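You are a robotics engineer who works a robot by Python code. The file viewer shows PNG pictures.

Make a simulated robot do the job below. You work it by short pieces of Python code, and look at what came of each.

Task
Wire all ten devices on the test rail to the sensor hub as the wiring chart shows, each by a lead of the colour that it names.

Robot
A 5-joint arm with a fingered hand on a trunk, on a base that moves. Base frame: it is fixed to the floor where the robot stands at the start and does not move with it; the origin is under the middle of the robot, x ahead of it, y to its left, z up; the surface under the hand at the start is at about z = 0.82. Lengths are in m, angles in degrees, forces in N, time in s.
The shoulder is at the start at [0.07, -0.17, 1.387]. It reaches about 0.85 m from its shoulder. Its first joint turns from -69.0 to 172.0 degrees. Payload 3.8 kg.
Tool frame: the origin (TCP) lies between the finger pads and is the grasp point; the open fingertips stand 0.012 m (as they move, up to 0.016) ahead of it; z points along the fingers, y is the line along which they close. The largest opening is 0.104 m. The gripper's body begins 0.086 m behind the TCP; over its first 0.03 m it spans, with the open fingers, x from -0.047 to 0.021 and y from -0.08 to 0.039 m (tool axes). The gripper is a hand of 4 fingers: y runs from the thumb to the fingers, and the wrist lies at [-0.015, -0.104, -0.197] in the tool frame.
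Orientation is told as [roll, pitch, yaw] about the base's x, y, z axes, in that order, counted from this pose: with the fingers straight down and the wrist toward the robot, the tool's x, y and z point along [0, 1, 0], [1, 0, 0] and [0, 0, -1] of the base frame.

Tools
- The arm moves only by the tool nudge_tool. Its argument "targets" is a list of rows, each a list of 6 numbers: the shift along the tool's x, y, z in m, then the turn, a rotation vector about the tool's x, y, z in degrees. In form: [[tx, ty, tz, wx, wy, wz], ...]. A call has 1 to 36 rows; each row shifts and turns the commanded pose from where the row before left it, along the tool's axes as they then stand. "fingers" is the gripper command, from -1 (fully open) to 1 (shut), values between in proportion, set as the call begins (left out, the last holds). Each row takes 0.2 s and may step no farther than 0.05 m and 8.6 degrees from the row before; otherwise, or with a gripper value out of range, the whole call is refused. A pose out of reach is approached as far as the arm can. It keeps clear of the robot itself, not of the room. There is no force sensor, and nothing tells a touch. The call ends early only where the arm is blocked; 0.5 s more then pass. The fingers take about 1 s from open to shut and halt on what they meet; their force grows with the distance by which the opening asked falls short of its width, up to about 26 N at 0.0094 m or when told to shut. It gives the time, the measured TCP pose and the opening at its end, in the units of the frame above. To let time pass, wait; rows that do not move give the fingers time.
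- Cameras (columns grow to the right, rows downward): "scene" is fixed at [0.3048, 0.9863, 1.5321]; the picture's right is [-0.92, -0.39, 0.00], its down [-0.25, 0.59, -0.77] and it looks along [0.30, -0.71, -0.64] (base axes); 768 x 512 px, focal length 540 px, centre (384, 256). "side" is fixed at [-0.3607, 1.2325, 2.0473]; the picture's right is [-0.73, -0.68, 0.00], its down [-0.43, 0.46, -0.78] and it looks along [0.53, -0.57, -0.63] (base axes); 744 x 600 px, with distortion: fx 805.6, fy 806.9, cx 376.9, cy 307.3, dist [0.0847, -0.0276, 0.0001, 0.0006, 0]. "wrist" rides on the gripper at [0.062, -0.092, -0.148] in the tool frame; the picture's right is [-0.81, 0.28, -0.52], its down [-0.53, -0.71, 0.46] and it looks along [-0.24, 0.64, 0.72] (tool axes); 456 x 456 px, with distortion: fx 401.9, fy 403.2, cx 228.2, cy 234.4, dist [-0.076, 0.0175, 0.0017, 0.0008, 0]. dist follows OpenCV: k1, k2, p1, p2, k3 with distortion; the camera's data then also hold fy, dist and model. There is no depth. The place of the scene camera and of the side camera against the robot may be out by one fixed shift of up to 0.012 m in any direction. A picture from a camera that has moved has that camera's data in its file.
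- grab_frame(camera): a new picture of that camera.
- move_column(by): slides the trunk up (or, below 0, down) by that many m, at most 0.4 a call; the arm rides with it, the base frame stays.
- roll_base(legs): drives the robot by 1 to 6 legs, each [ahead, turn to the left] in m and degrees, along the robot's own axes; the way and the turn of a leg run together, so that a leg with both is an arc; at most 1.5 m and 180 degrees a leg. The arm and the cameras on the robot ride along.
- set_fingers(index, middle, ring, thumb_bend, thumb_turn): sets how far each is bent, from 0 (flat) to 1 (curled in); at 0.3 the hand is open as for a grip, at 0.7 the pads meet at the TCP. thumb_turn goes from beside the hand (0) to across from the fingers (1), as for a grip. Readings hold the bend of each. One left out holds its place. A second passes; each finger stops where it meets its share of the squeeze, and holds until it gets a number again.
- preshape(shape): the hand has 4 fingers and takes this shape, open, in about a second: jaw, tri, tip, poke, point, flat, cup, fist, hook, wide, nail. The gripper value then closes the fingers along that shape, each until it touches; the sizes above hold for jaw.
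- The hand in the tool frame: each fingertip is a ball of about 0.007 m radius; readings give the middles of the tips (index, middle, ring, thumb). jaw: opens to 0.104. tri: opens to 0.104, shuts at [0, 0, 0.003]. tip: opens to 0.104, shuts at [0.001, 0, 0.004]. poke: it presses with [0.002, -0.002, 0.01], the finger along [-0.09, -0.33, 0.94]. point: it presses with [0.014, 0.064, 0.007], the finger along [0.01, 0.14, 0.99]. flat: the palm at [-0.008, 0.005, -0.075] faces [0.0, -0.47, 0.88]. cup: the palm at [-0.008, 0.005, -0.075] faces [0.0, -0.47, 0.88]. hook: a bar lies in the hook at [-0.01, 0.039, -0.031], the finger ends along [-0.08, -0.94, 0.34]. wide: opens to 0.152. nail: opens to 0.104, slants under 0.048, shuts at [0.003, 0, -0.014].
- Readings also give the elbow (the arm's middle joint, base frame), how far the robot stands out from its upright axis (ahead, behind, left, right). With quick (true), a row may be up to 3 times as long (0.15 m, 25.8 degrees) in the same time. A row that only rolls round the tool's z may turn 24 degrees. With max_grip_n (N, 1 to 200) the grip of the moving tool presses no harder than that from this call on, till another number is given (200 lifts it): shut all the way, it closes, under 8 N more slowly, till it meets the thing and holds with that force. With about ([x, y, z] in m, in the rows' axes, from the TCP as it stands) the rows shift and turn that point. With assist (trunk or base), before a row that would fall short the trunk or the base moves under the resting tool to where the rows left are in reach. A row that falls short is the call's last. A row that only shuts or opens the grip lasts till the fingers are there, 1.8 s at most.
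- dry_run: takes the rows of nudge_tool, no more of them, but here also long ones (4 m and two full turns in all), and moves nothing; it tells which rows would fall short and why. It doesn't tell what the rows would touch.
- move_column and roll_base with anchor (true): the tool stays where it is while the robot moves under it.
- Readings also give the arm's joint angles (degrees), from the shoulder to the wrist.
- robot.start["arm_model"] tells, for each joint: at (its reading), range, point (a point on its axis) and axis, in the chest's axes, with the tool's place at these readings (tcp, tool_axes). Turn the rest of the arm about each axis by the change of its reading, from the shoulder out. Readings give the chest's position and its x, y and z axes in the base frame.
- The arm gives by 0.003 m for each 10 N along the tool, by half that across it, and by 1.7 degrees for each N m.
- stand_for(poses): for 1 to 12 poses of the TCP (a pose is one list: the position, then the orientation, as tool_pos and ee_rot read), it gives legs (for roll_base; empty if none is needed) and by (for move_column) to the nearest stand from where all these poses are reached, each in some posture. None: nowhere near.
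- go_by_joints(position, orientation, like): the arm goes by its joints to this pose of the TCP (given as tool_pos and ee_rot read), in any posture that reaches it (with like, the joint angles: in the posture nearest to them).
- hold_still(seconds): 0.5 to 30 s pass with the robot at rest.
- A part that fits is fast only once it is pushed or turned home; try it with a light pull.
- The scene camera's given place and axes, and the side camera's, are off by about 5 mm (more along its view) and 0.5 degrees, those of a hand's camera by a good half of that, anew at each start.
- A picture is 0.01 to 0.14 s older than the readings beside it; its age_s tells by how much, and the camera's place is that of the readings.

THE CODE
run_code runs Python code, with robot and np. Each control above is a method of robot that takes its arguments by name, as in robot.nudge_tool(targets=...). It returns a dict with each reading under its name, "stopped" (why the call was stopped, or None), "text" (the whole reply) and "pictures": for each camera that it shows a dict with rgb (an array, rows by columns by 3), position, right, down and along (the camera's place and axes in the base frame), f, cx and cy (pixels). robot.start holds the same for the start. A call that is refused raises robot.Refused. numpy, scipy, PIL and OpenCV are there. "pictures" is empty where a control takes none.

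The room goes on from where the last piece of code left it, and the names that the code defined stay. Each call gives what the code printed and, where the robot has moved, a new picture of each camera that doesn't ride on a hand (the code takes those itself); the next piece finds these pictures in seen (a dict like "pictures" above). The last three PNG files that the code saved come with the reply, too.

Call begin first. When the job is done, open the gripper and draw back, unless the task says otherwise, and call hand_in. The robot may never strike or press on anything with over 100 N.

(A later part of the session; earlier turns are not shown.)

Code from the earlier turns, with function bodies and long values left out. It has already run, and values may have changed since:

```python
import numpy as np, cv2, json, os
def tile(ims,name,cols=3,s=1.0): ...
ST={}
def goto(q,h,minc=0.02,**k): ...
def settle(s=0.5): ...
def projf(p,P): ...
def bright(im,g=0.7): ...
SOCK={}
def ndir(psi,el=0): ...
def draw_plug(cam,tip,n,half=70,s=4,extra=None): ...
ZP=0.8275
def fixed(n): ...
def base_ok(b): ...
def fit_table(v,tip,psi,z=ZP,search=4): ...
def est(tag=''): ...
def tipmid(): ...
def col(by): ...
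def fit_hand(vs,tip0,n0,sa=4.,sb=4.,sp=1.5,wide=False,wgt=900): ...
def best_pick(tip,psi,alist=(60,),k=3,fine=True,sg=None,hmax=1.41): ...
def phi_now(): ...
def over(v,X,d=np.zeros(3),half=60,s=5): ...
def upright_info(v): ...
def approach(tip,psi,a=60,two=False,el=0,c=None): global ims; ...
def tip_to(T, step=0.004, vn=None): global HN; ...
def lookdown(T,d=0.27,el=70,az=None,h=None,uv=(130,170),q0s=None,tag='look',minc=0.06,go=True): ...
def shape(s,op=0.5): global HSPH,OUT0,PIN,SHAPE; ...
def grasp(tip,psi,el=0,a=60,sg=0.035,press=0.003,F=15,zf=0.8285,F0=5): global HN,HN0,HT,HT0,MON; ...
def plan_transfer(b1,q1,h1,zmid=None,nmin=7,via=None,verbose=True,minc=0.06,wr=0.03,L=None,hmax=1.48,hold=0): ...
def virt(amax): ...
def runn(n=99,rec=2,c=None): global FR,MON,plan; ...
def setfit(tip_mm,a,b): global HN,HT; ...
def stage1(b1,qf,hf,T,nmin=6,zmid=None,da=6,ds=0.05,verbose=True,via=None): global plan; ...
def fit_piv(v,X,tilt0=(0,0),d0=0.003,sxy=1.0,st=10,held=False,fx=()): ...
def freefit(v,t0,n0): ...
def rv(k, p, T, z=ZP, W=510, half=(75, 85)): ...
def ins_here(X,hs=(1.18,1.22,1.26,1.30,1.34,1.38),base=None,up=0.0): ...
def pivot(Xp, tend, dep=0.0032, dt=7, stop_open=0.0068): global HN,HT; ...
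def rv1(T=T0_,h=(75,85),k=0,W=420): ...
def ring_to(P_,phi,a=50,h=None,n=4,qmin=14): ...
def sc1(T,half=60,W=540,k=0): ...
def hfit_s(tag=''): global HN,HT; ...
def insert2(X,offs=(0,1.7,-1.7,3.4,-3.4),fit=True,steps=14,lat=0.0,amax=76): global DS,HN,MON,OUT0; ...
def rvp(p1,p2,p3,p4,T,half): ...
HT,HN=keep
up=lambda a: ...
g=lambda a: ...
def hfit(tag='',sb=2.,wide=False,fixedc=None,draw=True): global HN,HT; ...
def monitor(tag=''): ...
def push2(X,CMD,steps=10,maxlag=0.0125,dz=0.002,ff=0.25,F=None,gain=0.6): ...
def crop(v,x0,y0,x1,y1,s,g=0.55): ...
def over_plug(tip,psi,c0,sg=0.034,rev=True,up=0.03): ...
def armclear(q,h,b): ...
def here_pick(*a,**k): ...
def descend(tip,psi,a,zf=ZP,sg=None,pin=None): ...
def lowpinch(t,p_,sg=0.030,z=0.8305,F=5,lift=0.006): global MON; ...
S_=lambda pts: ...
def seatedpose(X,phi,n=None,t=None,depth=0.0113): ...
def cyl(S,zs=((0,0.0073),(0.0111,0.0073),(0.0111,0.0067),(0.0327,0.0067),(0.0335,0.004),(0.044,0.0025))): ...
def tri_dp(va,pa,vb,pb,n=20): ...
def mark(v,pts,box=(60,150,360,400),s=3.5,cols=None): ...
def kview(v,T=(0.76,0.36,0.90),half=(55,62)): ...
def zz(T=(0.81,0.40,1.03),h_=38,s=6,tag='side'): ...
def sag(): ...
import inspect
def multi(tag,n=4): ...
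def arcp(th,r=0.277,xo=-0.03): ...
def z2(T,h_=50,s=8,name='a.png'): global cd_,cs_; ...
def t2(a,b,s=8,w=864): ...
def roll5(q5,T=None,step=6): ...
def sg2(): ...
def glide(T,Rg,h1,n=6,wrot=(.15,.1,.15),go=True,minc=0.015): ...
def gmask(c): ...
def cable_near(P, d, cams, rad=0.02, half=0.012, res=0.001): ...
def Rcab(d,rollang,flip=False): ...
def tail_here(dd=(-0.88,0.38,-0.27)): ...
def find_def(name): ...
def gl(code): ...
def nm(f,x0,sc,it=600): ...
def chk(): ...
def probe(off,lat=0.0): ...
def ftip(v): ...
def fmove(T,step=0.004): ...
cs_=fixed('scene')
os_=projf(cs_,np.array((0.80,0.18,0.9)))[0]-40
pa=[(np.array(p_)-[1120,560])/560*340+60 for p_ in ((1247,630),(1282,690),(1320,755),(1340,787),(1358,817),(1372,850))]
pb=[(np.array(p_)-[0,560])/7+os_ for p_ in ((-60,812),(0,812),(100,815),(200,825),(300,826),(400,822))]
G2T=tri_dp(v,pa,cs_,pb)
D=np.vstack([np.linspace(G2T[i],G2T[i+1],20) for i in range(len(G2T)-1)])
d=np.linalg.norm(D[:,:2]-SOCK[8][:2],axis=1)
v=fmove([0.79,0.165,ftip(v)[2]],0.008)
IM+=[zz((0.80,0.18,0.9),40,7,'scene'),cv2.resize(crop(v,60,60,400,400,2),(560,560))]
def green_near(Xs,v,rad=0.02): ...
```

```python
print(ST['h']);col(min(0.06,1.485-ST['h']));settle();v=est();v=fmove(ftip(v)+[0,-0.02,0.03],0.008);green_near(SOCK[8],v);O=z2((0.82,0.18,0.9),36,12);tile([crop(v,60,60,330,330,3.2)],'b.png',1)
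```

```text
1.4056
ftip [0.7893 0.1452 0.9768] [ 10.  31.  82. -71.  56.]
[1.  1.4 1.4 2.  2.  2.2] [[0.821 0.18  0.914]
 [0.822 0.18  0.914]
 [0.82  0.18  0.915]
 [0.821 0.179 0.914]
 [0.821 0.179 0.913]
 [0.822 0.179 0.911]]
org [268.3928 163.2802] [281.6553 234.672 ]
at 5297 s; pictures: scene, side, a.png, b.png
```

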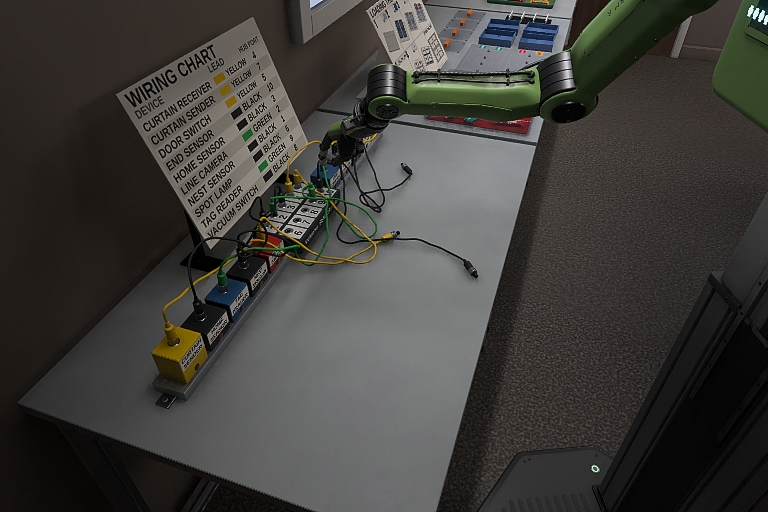

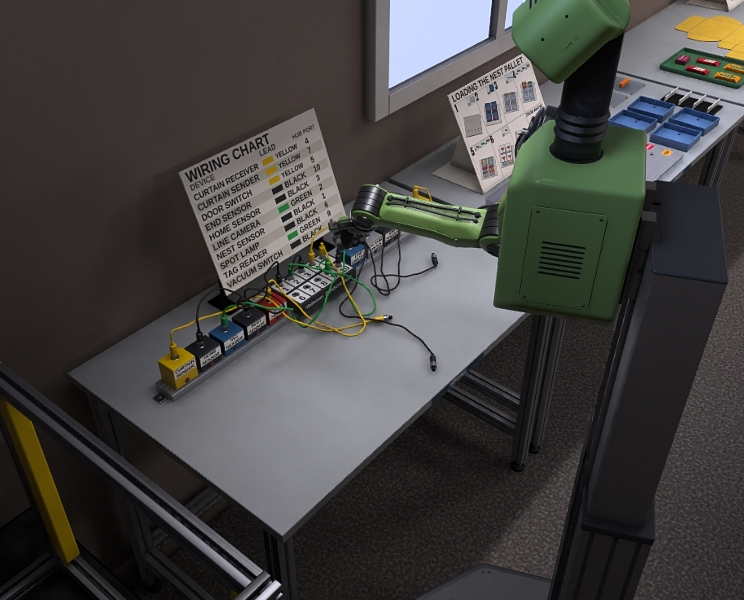

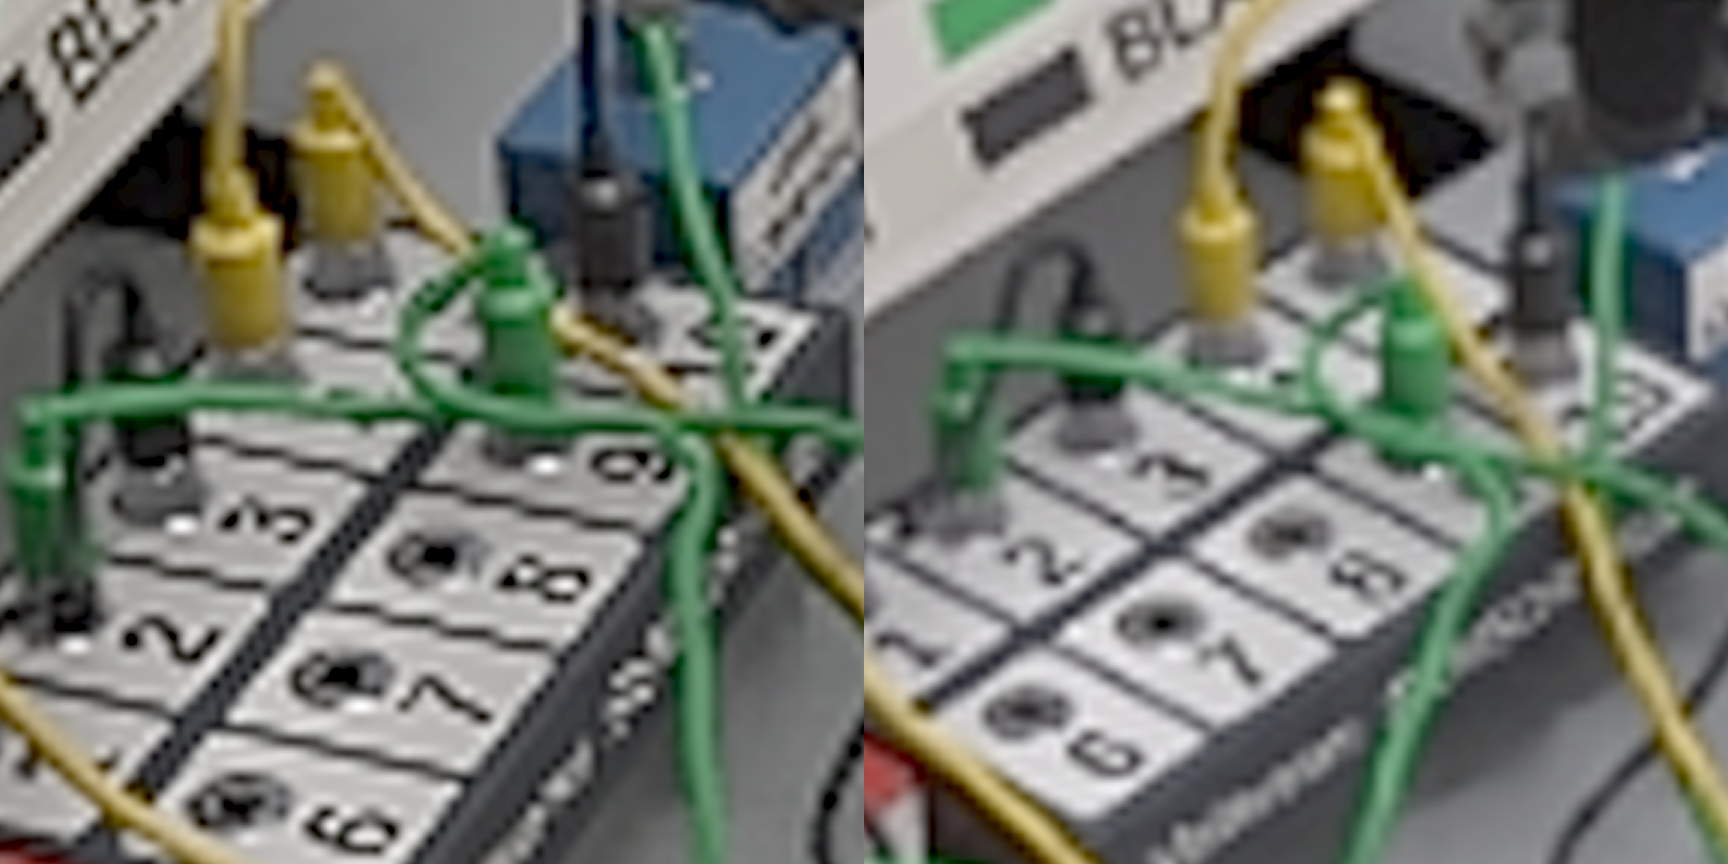

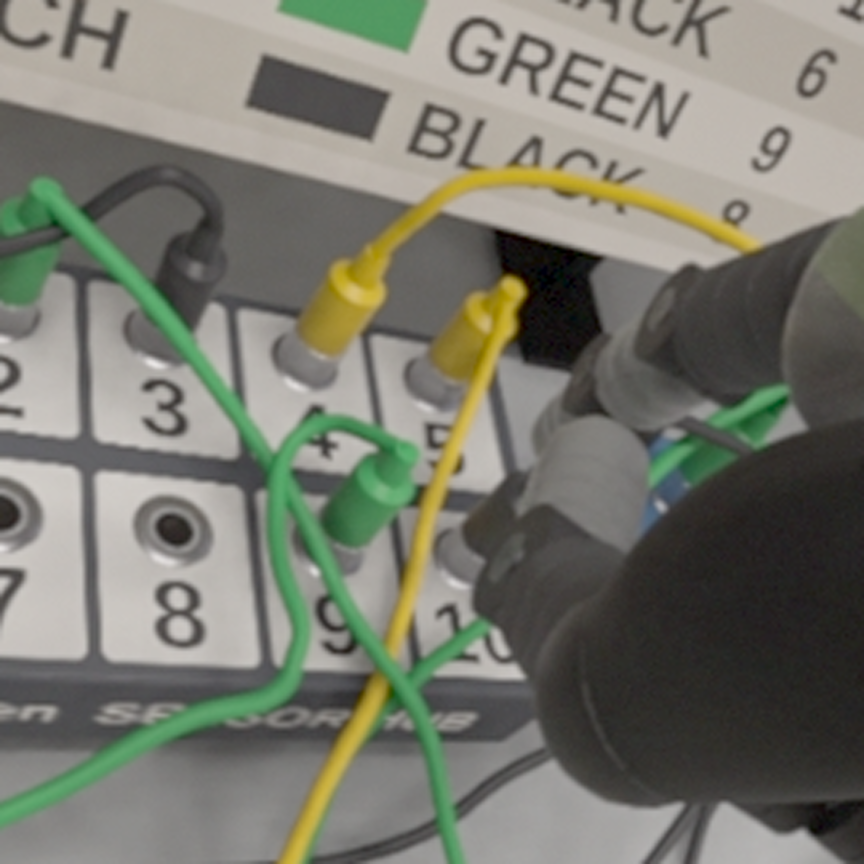

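```python
pa=[np.array(p_)/3.2+60 for p_ in ((47,192),(120,275),(185,345),(245,425),(290,495),(340,600),(395,680),(425,730))]
pb=[np.array(p_)/12+O[0] for p_ in ((20,412),(130,400),(240,394),(350,405),(450,413),(560,425),(680,422),(790,422),(864,436))]
G2T=tri_dp(v,pa,cs_,pb)
pa=[np.array(p_)/3.2+60 for p_ in ((400,450),(340,422),(295,445),(277,500),(278,560),(298,620),(290,680),(200,720),(100,770))]
pb=[np.array(p_)/12+O[0] for p_ in ((505,240),(440,285),(405,335),(425,385),(490,408),(590,418),(680,430),(712,470),(690,560),(700,700),(712,860))]
G1T=tri_dp(v,pa,cs_,pb)
for n_,C_ in (('G2',G2T),('G1',G1T)):
    D=np.vstack([np.linspace(C_[i],C_[i+1],20) for i in range(len(C_)-1)]);d=np.linalg.norm(D[:,:2]-SOCK[8][:2],axis=1);print(n_,round(d.min(),4),np.round(D[d.argmin()],3))
print(v['position'])
```

```text
[ 75. 120.] [0.868 0.222 0.918] e 0.0 5 L 0.000
[ 98. 146.] [0.856 0.205 0.914] e 0.0 27 L 0.022
[118. 168.] [0.848 0.189 0.906] e 0.1 44 L 0.041
[137. 193.] [0.837 0.172 0.896] e 0.1 64 L 0.064
[151. 215.] [0.825 0.159 0.89 ] e 0.2 84 L 0.082
[166. 248.] [0.802 0.147 0.886] e 0.0 110 L 0.109
[183. 272.] [0.786 0.133 0.882] e 0.1 131 L 0.131
[193. 288.] [0.776 0.124 0.878] e 0.0 146 L 0.144
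[185. 201.] [0.824 0.145 0.916] e 0.4 2 L 0.000
[166. 192.] [0.834 0.155 0.909] e 0.0 26 L 0.016
[152. 199.] [0.834 0.161 0.897] e 0.0 55 L 0.029
[147. 216.] [0.818 0.166 0.897] e 0.1 78 L 0.045
[147. 235.] [0.801 0.168 0.901] e 0.1 94 L 0.062
[153. 254.] [0.788 0.163 0.899] e 0.2 111 L 0.076
[151. 272.] [0.776 0.165 0.898] e 0.0 132 L 0.089
[122. 285.] [0.769 0.181 0.891] e 0.2 157 L 0.108
[ 91. 301.] [0.76  0.199 0.883] e 0.0 173 L 0.129
G2 0.018 [0.834 0.169 0.894]
G1 0.0159 [0.818 0.166 0.897]
[0.6714 0.2595 1.1215]
at 5297 s; pictures: none, as the robot has not moved
```

```python
goto([-20,60,100,-40,40],1.46,0.03);shape('nail');ims=[];va=lookdown((0.47,0.17,0.83),0.25,75,uv=(140,190))
t,ps,s_=fit_table(va,np.array([0.44,0.19,ZP]),130,z=ZP,search=12);print(t,ps,s_);tile([draw_plug(va,t,ndir(ps),80,3.5),cv2.resize(bright(va['rgb']),(560,560))],'a.png',2);cs=best_pick(t,ps,(60,),k=4)
```

```text
look cost 0.34 [-37.  17. 121. -77. 137.] 1.44
[0.4404 0.1921 0.8275] 133.20974103234602 0.28604608069250453
{'tot': np.float64(0.842), 'score': np.float64(0.917), 'base': array([-0.067,  0.256, 28.464]), 'h': np.float64(1.137), 'q': array([-44.609, 106.062, 103.281,  20.86 , 115.163]), 'sl': np.float64(9.151), 'a': np.int64(60)}
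{'tot': np.float64(0.826), 'score': np.float64(0.895), 'base': array([ 0. ,  0.3, 20. ]), 'h': np.float64(1.144), 'q': array([-46.582, 107.304, 111.013,  18.243, 109.167]), 'sl': np.float64(9.293), 'a': np.int64(60)}
{'tot': np.float64(0.825), 'score': np.float64(0.917), 'base': array([-0.08,  0.25, 30.  ]), 'h': np.float64(1.137), 'q': array([-44.506, 105.582, 101.139,  21.977, 115.881]), 'sl': np.float64(9.299), 'a': np.int64(60)}
{'tot': np.float64(0.789), 'score': np.float64(0.854), 'base': array([ 0.021,  0.303, 18.464]), 'h': np.float64(1.149), 'q': array([-47.502, 106.989, 113.901,  16.084, 107.301]), 'sl': np.float64(10.061), 'a': np.int64(60)}
at 5312 s; pictures: scene, side, a.png
```

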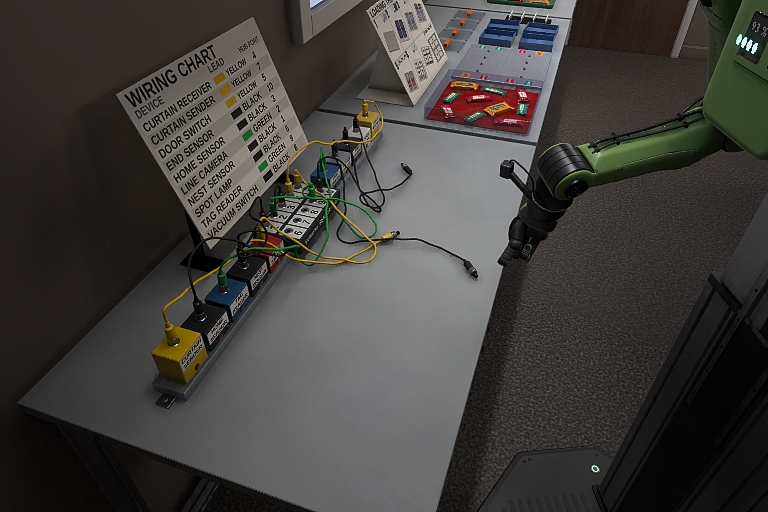

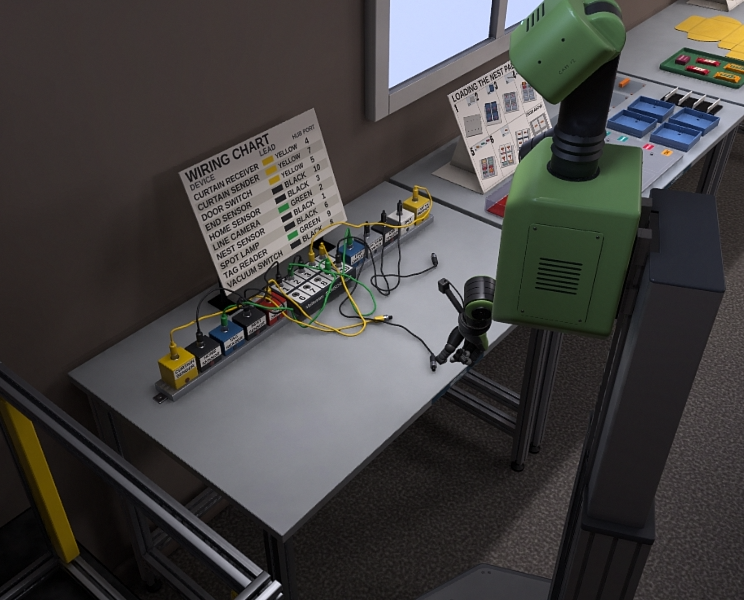

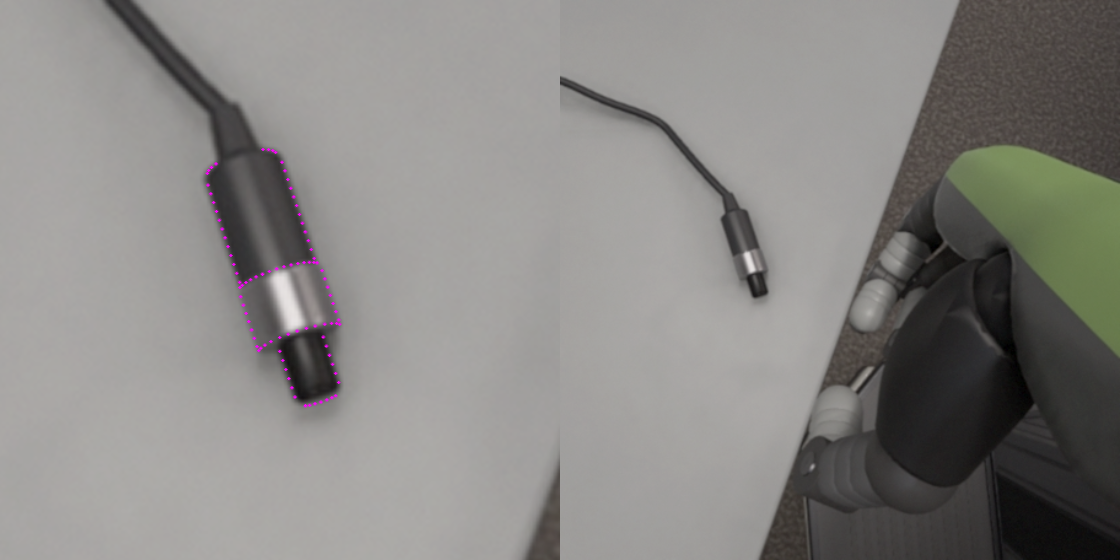

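```python
tip,psi,el=approach(t,ps,60,c=cs[0]);print(tip,psi,el);assert np.linalg.norm(tip-t)<0.004
X=SOCK[8];v=grasp(tip,psi,0,a=60,sg=0.035,F=20)
```

```text
plug [0.4401 0.1932 0.8275] 132.95256949871305 0.2802804019543735
[0.4401 0.1932 0.8275] 132.95256949871305 0
pre err [-0.5534  0.8564  0.0223] [ 0.0707 -0.0955 -0.2092]
down [-0.5326 -0.1088  0.461 ] [[0.0024, 0.0202, -0.0141], [-0.0088, -0.0042, -0.0468], [-0.0259, -0.0067, -0.055], [0.0024, -0.0216, -0.0145]]
pressed z [np.float64(0.8271), np.float64(0.8277)]
shut open 0.0109 tip [34.6 -0.1 -2.5] ab [67.6  0.3] grip s 33.7 out -0.6 side 0.7 s 0.292
lift open 0.0102 tip [33.9 -0.5 -1.2] ab [67.  -0.5] grip s 34.2 out -0.4 side 1.0 s 0.287
firm open 0.0083 tip [34.1 -1.  -1.2] ab [67.2 -0.8] grip s 33.6 out -0.4 side 0.8 s 0.286
at 5336 s; pictures: scene, side, a.png, b.png
```

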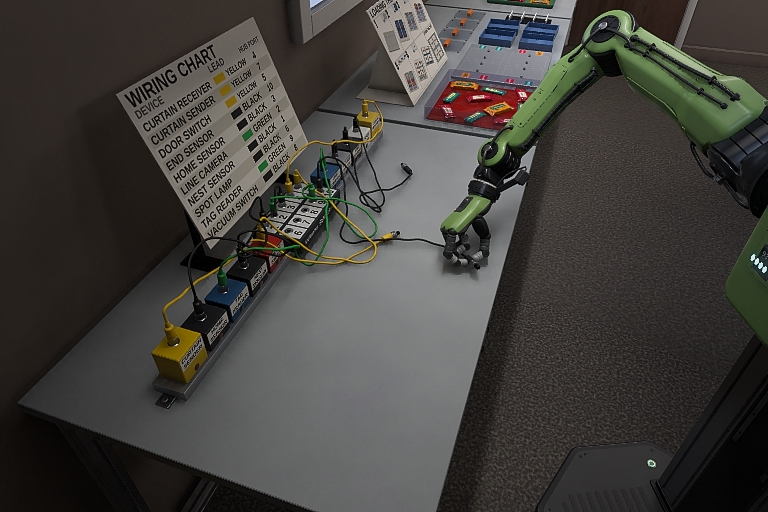

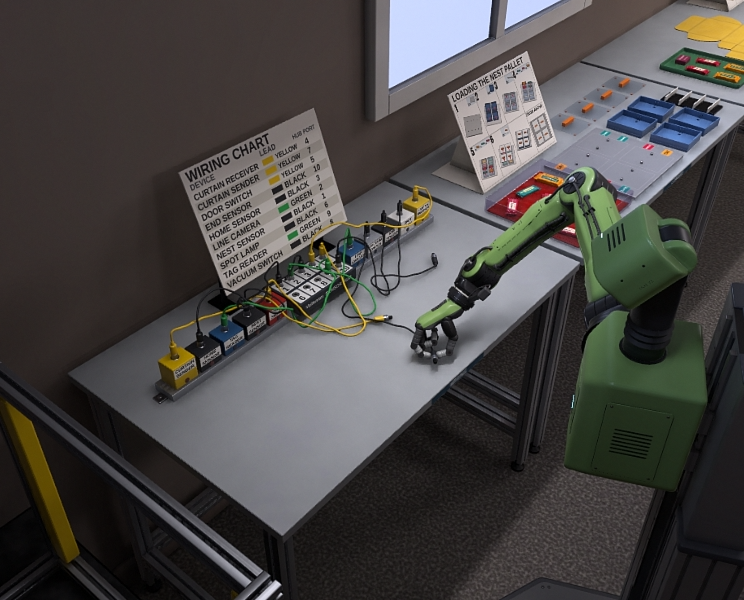

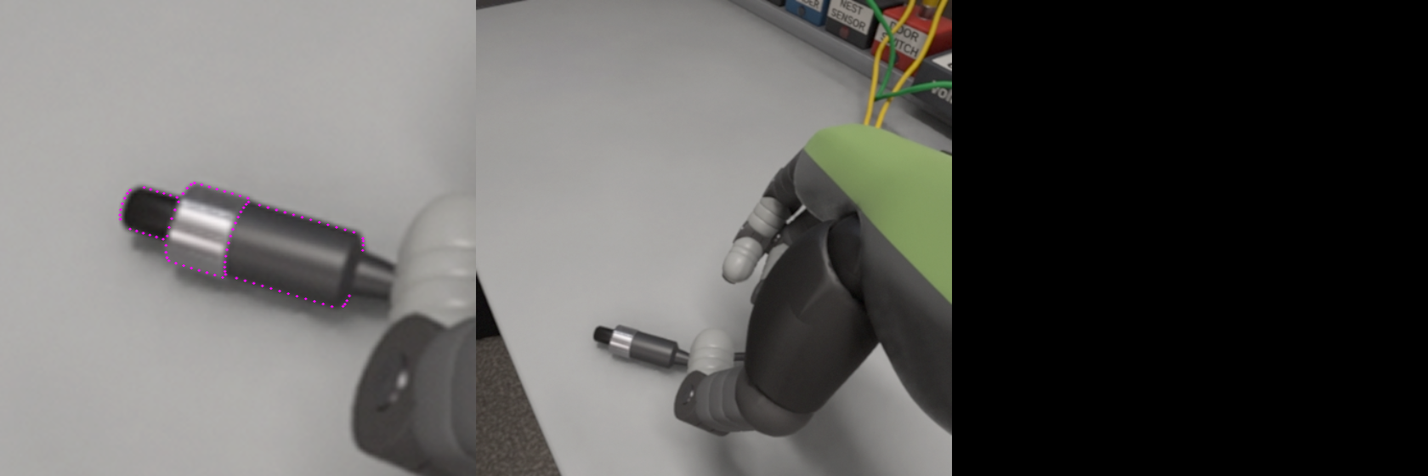

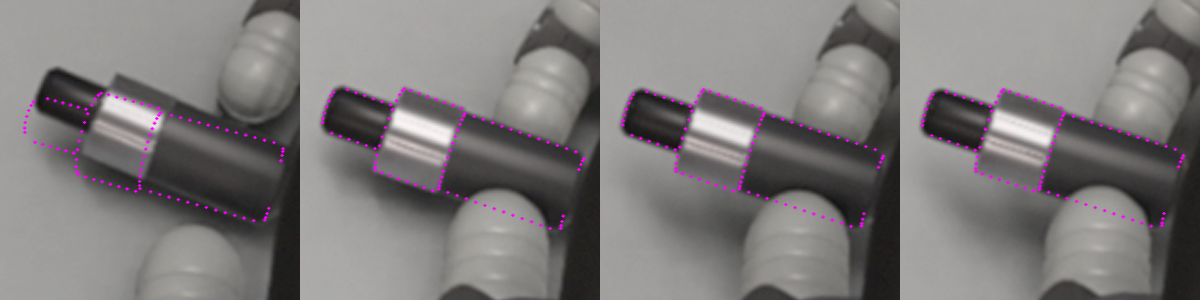

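```python
col(0.04);b0=ST['base'];print(b0)
for s_,t_ in ((0.15,-4),(0.18,-4),(0.15,0),(0.18,-8)):
    b_=b0+[s_*np.cos(np.radians(b0[2])),s_*np.sin(np.radians(b0[2])),t_];print(np.round(b_,3),base_ok(b_));ins_here(X,(1.245,),b_)
```

```text
[-0.0645  0.2581 28.3923]
[ 0.067  0.329 24.392] True
h 1.25 [ 14.  31.  86. -32. -44.] phi -33 res 0.0 cond [0.4  0.09] arm clear 0.080
[ 0.094  0.344 24.392] True
h 1.25 [  7.  34.  93. -33. -39.] phi -32 res 0.0 cond [0.4 0.1] arm clear 0.083
[ 0.067  0.329 28.392] True
h 1.25 [  8.  38.  88. -31. -35.] phi -31 res 0.0 cond [0.43 0.11] arm clear 0.096
[ 0.094  0.344 20.392] True
h 1.25 [ 12.  27.  91. -34. -48.] phi -34 res 0.0 cond [0.38 0.09] arm clear 0.068
at 5337 s; pictures: scene, side
```

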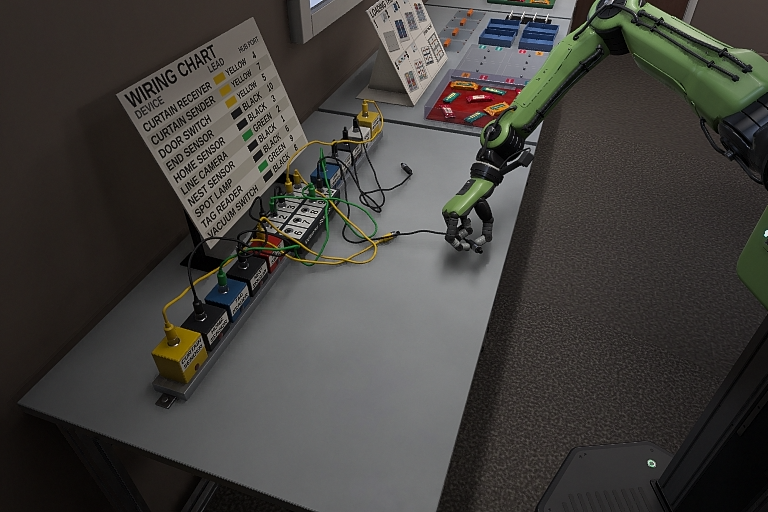

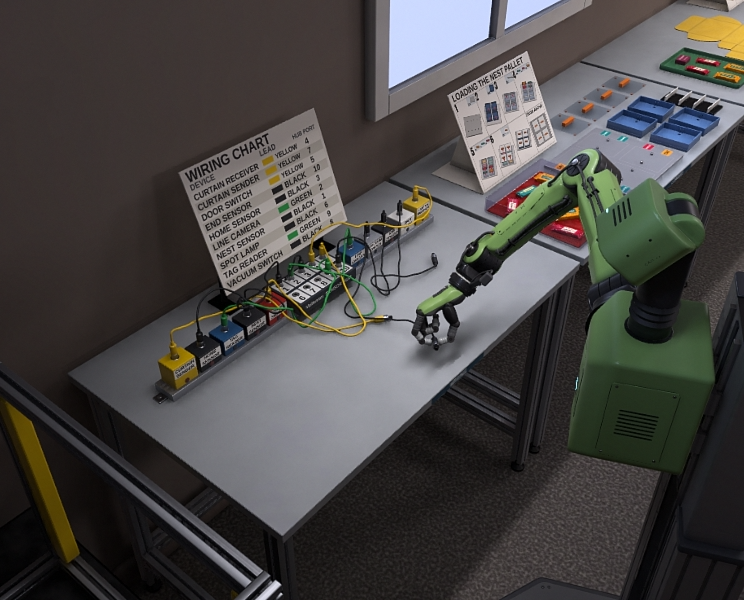

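```python
b_=b0+[0.15*np.cos(np.radians(b0[2])),0.15*np.sin(np.radians(b0[2])),-2];CI=ins_here(X,(1.245,),b_)[0];stage1(CI['base'],CI['q'],CI['h'],(0.67,0.20,0.96),nmin=12,da=7,ds=0.04,via=(0.55,0.19,0.95))
```

```text
h 1.25 [ 11.  34.  87. -32. -40.] phi -32 res 0.0 cond [0.41 0.1 ] arm clear 0.086
mid [-14.  42. 123. -51. -26.] 1.3 [-3.  8. -6.]
[0.04 0.  ] [-47.  99. 106.  15. 103.] h1.26 P [0.48 0.17 0.9 ] swing [0.49 0.19 0.87] n [-0.7  0.7  0. ] y [0.7 0.7 0.1] c 0.055 0.087
[0.04 0.  ] [-49.  93. 108.   9.  91.] h1.32 P [0.49 0.18 0.93] swing [0.51 0.19 0.9 ] n [-0.7  0.7 -0.1] y [0.7 0.7 0.1] c 0.087 0.112
[0.04 0.  ] [-51.  87. 110.   3.  79.] h1.37 P [0.51 0.18 0.95] swing [0.53 0.2  0.93] n [-0.7  0.7 -0.2] y [0.7 0.7 0.1] c 0.112 0.131
[0.04 0.  ] [-52.  81. 113.  -3.  68.] h1.40 P [0.53 0.19 0.96] swing [0.54 0.2  0.95] n [-0.7  0.6 -0.3] y [0.6 0.8 0.1] c 0.131 0.144
[ 0. -2.] [-47.  76. 116.  -9.  56.] h1.39 P [0.54 0.18 0.96] swing [0.52 0.17 0.96] n [-0.7  0.6 -0.4] y [0.6 0.8 0.2] c 0.144 0.144
[0 0] [-43.  71. 118. -15.  44.] h1.38 P [0.56 0.19 0.96] swing [0.54 0.18 0.96] n [-0.6  0.6 -0.6] y [0.5 0.8 0.2] c 0.140 0.140
[0 0] [-39.  66. 120. -21.  33.] h1.37 P [0.58 0.19 0.96] swing [0.56 0.19 0.96] n [-0.5  0.5 -0.7] y [0.5 0.8 0.2] c 0.138 0.138
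[0 0] [-35.  61. 121. -27.  21.] h1.36 P [0.59 0.19 0.96] swing [0.58 0.19 0.96] n [-0.4  0.4 -0.8] y [0.5 0.9 0.2] c 0.137 0.137
[0 0] [-30.  56. 122. -33.   9.] h1.35 P [0.61 0.19 0.96] swing [0.59 0.19 0.96] n [-0.3  0.3 -0.9] y [0.5 0.9 0.2] c 0.137 0.137
[0 0] [-25.  51. 123. -39.  -3.] h1.33 P [0.63 0.2  0.96] swing [0.61 0.19 0.96] n [-0.3  0.2 -0.9] y [0.5 0.9 0.1] c 0.135 0.135
[0 0] [-20.  46. 123. -45. -14.] h1.32 P [0.65 0.2  0.96] swing [0.63 0.2  0.96] n [-0.2  0.1 -1. ] y [0.5 0.9 0. ] c 0.135 0.135
[0 0] [-14.  42. 123. -51. -26.] h1.30 P [0.67 0.2  0.96] swing [0.65 0.2  0.96] n [-0.2 -0.  -1. ] y [ 0.5  0.9 -0.1] c 0.137 0.137
min clear 0.055
at 5337 s; pictures: none, as the robot has not moved
```

```python
runn(rec=0)
```

```text
[11 a69 b-0 o-0.5 w8.3] [10 a70 b-1 o-0.4 w8.3] [9 a71 b-1 o-0.3 w8.3] [8 a71 b-1 o-0.3 w8.3] [7 a71 b-1 o-0.3 w8.3] [6 a71 b-0 o-0.3 w8.3] [5 a71 b-2 o-0.5 w8.8] [4 a74 b-3 o-0.8 w8.8] [3 a75 b-3 o0.3 w8.8] [2 a74 b-3 o-0.3 w8.8] [1 a76 b-1 o-0.3 w8.1] [0 a76 b-1 o-0.9 w8.4] 
there open 0.0084 tip [36.6 -1.2 -6.7] ab [76.  -0.6] grip s 34.0 out -0.8 side 0.1 s 0.272
   tip-X [-176.7   24.2   56.8] n [-0.29  0.07 -0.95] tilt 17.5 phi -30
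at 5373 s; pictures: scene, side, b.png
```

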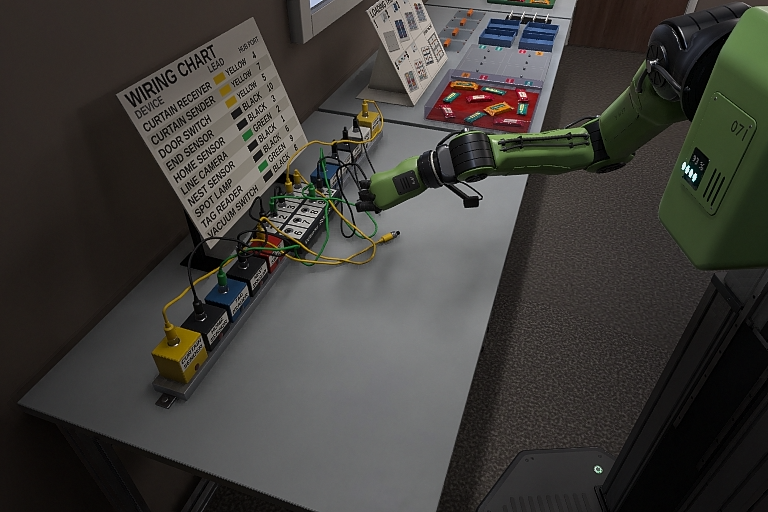

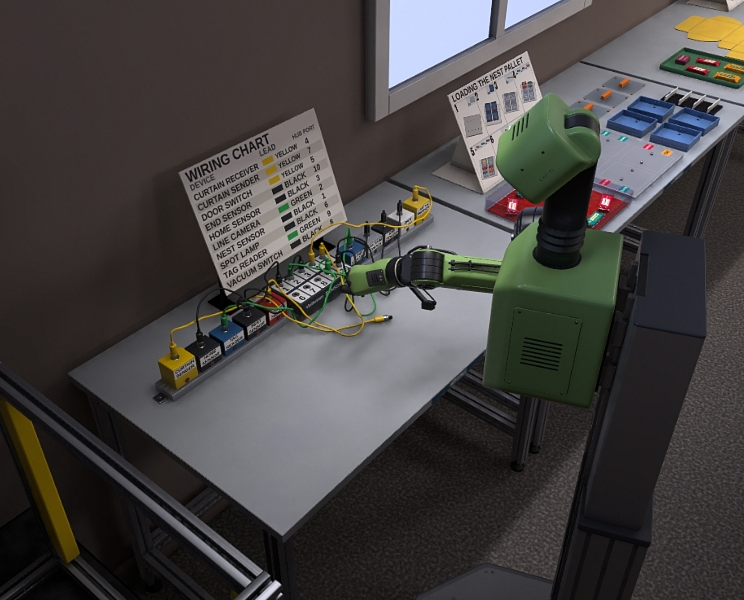

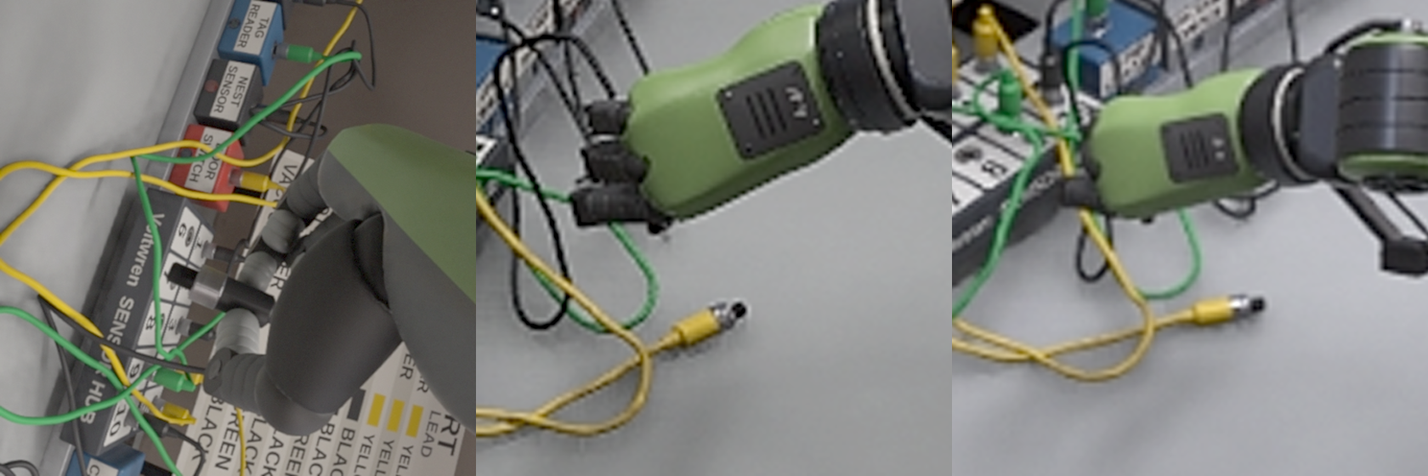

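```python
CI=ins_here(X,(1.245,))[0];plan=plan_transfer(ST['base'],CI['q'],CI['h']+0.06,zmid=0.98,nmin=8,via=(0.76,0.225,0.98),L=[],verbose=False);print(min(p_['c'] for p_ in plan));runn(rec=0)
```

```text
h 1.25 [  8.  35.  84. -18. -46.] phi -25 res 0.0 cond [0.42 0.11] arm clear 0.088
0.0759677955912643
[7 a77 b-1 o-0.6 w8.4] [6 a77 b-0 o-0.4 w8.5] [5 a77 b-0 o-0.6 w8.5] [4 a76 b-1 o-0.5 w8.7] [3 a76 b-1 o-0.6 w8.7] [2 a76 b-1 o-0.6 w8.7] [1 a77 b0 o-0.3 w7.9] [0 a77 b1 o-0.4 w7.9] 
there open 0.008 tip [36.3 -0.9 -6.9] ab [76.4  0.2] grip s 34.3 out -0.6 side 0.7 s 0.311
   tip-X [-0.6 -0.5 61.4] n [-0.    0.01 -1.  ] tilt 0.8 phi -25
at 5382 s; pictures: scene, side, b.png
```

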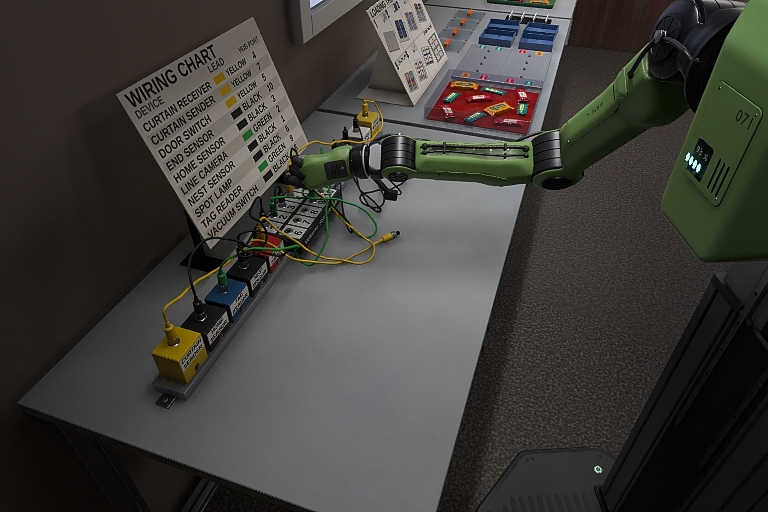

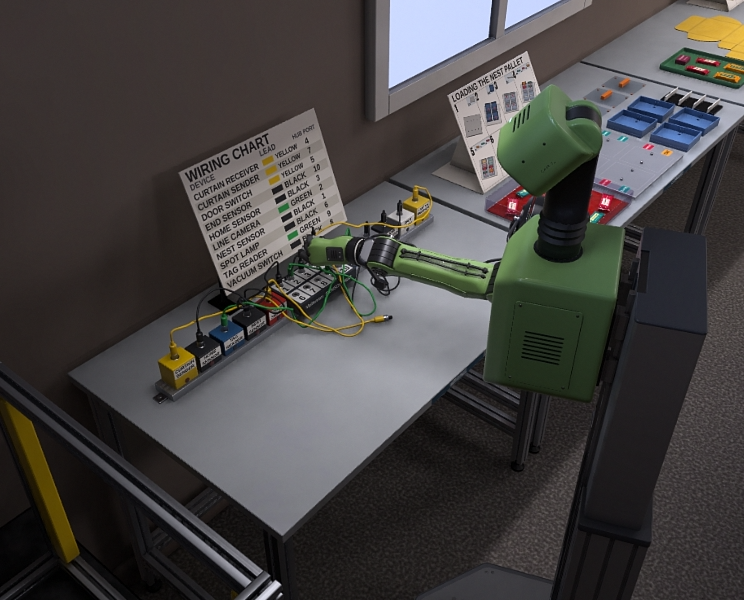

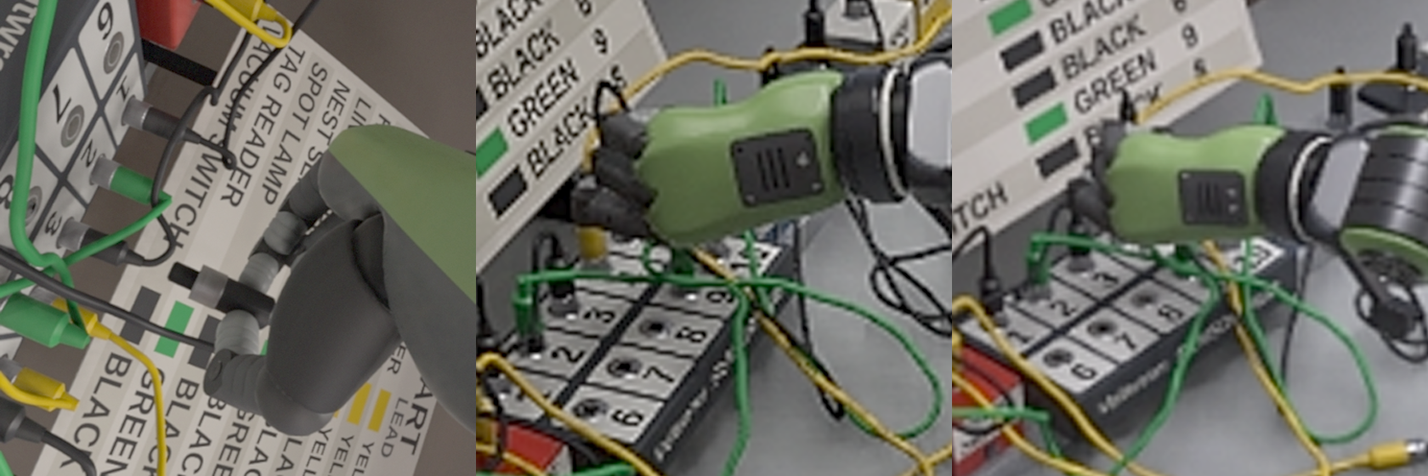

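```python
IM=[]
for dz_ in (0.026,0.022):
    col(-dz_);settle();v=hfit('low',sb=3);upright_info(v);IM.append(crop(v,60,160,320,400,2.4))
tile(IM+[zz(X+[0,0,0.02],40,7.2,'scene')],'a.png',3)
```

```text
low open 0.008 tip [36.1 -1.  -6.8] ab [75.9 -0.3] grip s 34.2 out -0.2 side 0.1 s 0.295
   tip-X [-0.8 -0.3 35.8] n [ 0.  0. -1.] tilt 0.2 phi -25
low open 0.0086 tip [36.1 -1.9 -6.4] ab [75.4 -2.1] grip s 33.2 out -0.5 side 0.2 s 0.224
   tip-X [-1.2 -0.8 13.9] n [-0.01 -0.03 -1.  ] tilt 1.7 phi -25
at 5385 s; pictures: scene, side, a.png
```

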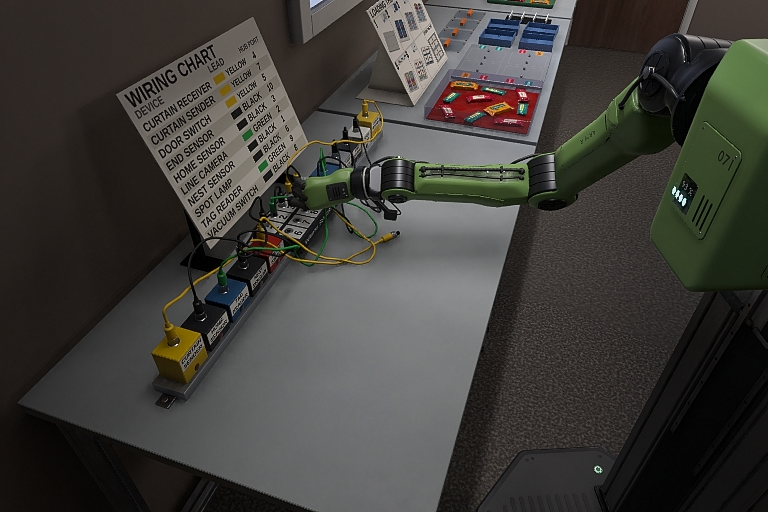

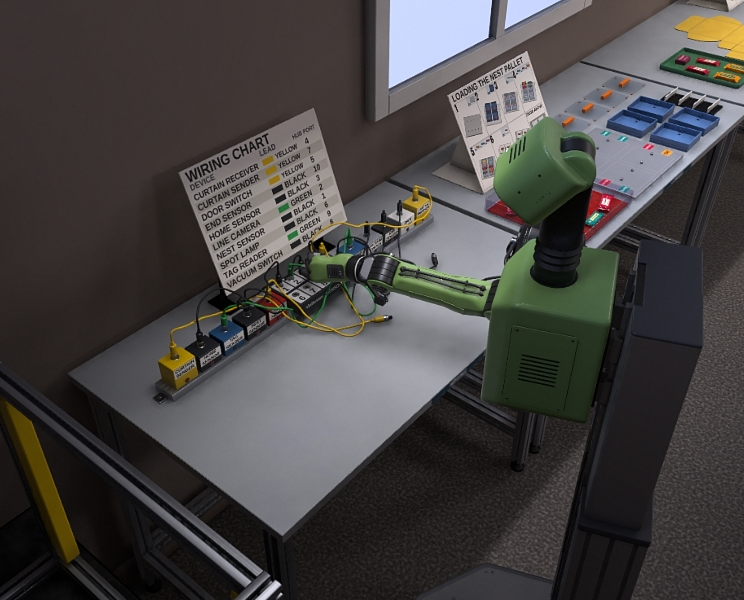

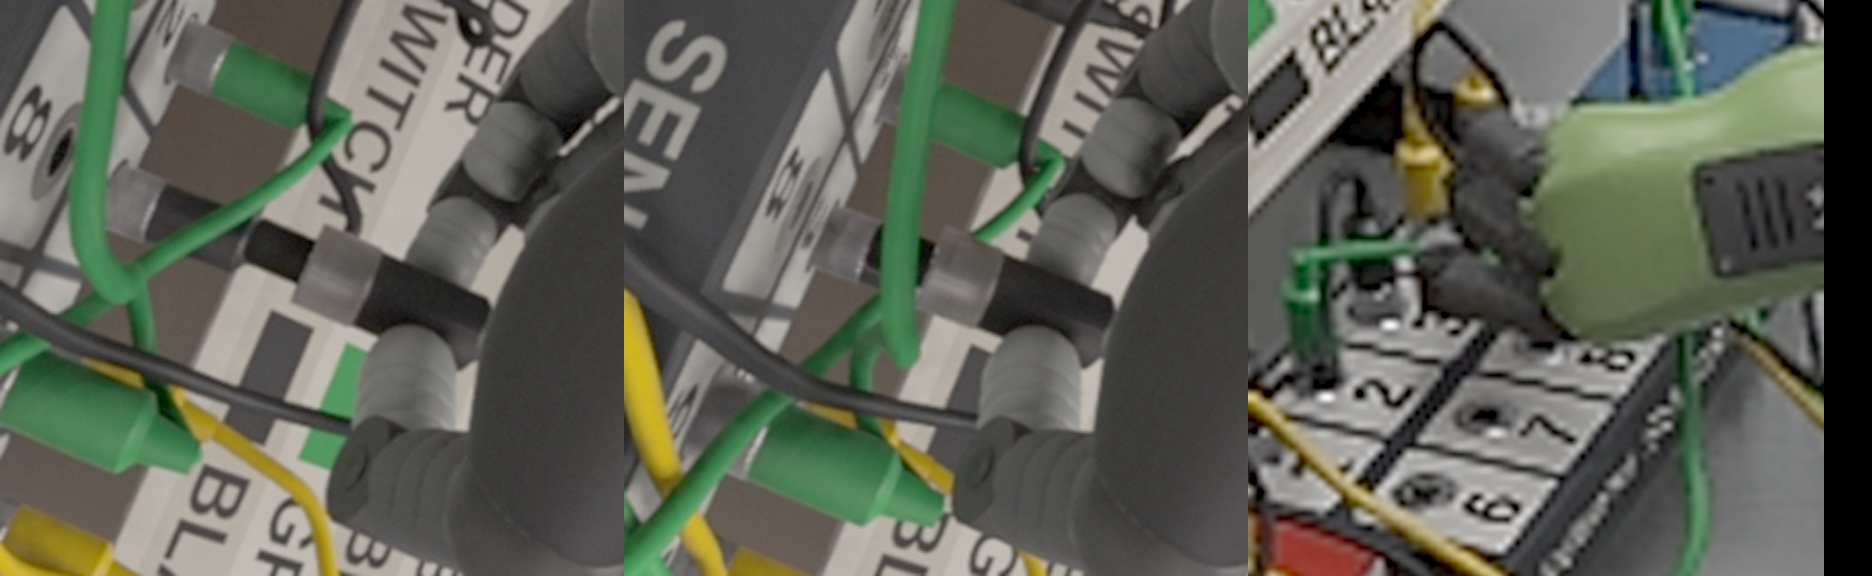

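```python
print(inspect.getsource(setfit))
HT=np.array([0.0362,-0.0010,-0.0068]);HN_old=HN.copy()
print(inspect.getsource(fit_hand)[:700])
```

```text
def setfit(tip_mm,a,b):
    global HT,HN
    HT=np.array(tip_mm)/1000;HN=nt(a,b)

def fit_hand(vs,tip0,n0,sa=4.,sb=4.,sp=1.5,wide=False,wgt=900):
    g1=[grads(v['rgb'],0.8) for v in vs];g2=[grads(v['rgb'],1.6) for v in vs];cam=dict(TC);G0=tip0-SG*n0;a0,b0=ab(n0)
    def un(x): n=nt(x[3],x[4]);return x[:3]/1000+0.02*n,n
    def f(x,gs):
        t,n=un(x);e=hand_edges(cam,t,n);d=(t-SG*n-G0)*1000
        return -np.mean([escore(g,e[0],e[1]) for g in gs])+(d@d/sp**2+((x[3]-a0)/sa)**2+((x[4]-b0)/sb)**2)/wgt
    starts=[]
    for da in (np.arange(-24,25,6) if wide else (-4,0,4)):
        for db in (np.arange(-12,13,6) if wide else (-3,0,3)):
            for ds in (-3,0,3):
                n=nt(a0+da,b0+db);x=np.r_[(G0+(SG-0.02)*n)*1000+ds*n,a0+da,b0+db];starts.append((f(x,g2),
at 5385 s; pictures: none, as the robot has not moved
```

```python
setfit([36.1,-1.1,-6.7],75.8,-0.5);MON=[];DS=np.array([0,0.0002,0.0005]);tip_to(X+[0,0,0.010],0.002,vn=virt(76));tip_to(X+[0,0,0.005],0.002,vn=virt(76));v=est();print(np.round((v['Pm']+v['Rm']@HT-X)*1000,1),phi_now())
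tile([over(v,X,DS,60,6),crop(v,60,160,320,400,3)],'a.png',2)
```

```text
[-0.4 -0.3  4.7] -24.325475279532384
at 5388 s; pictures: scene, side, a.png
```

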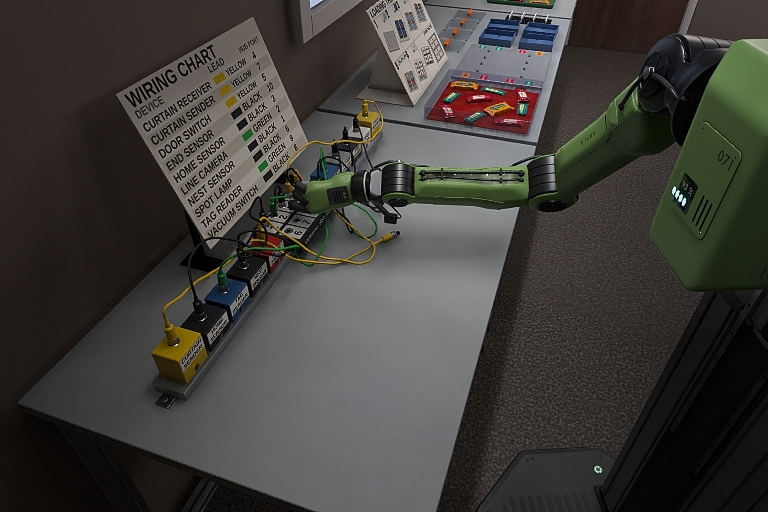

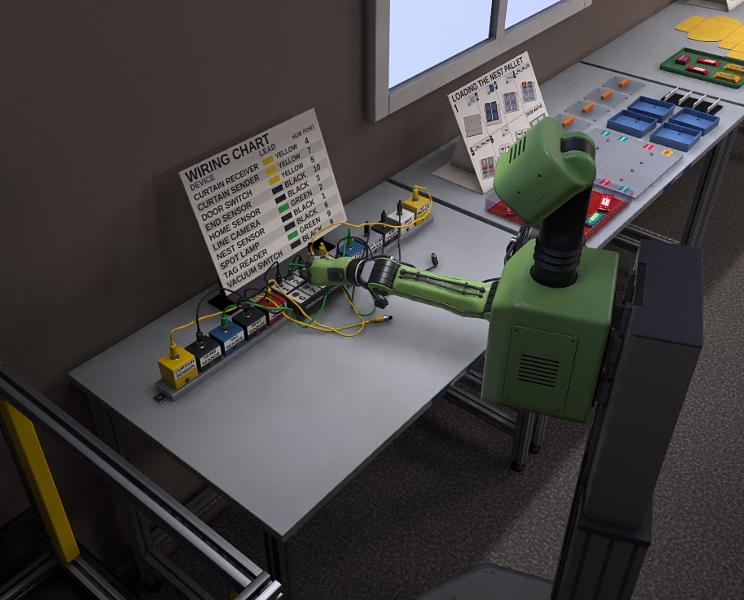

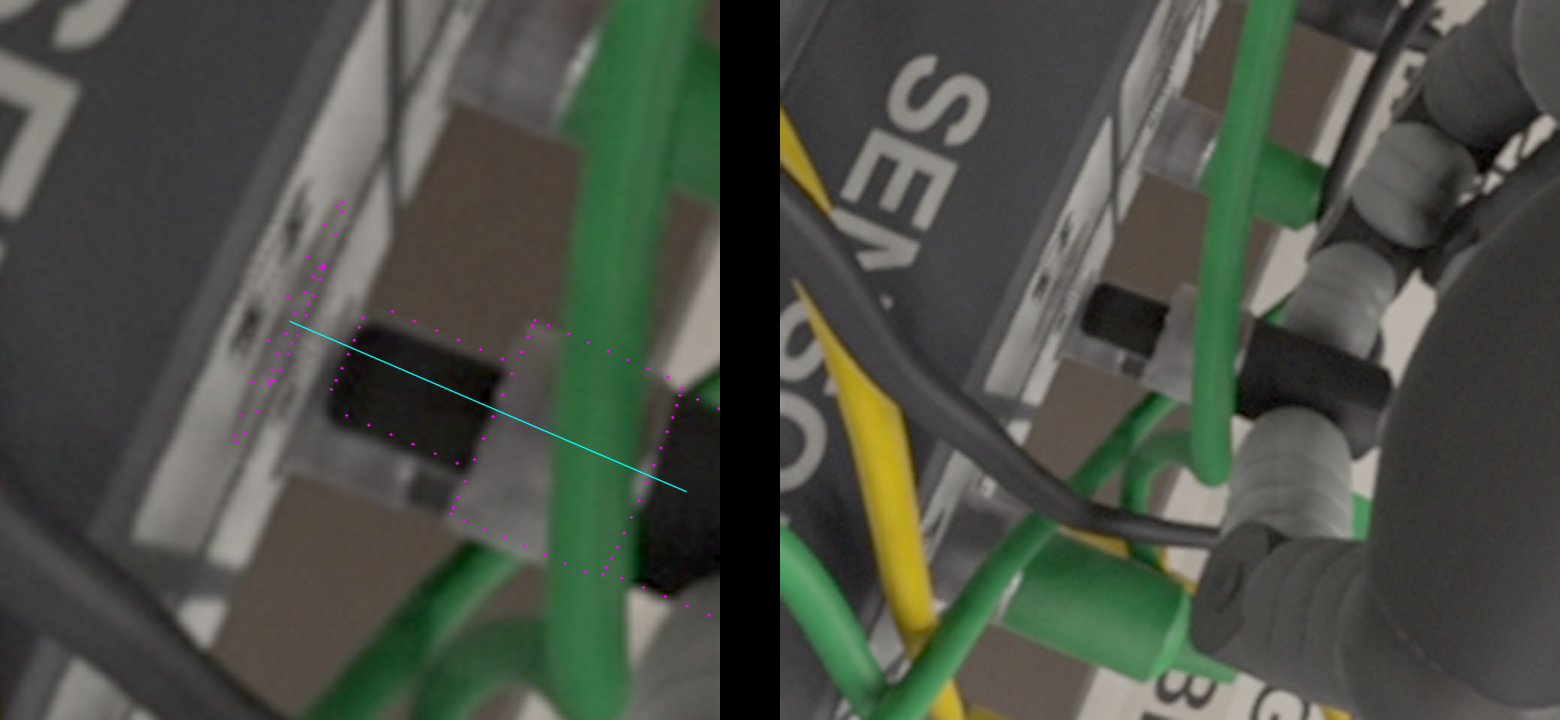

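```python
setfit([36.1,-1.8,-6.5],75.5,-1.8);v=est();u=X-v['position'];u[2]=0;u/=np.linalg.norm(u);m_=tipmid();d_=HT-m_;o_=np.cross(HN,[0,1,0]);OUT0=float((d_-(d_@HN)*HN)@o_/np.linalg.norm(o_))
F,CMD=probe(1.3)
```

```text
in depth 2.6 [1.7 3.4] s 33.9 sc 0.20 lag 1.3
tip [ 1.3  0.9 -2.7] 0.0078
at 5391 s; pictures: scene, side, a.png
```

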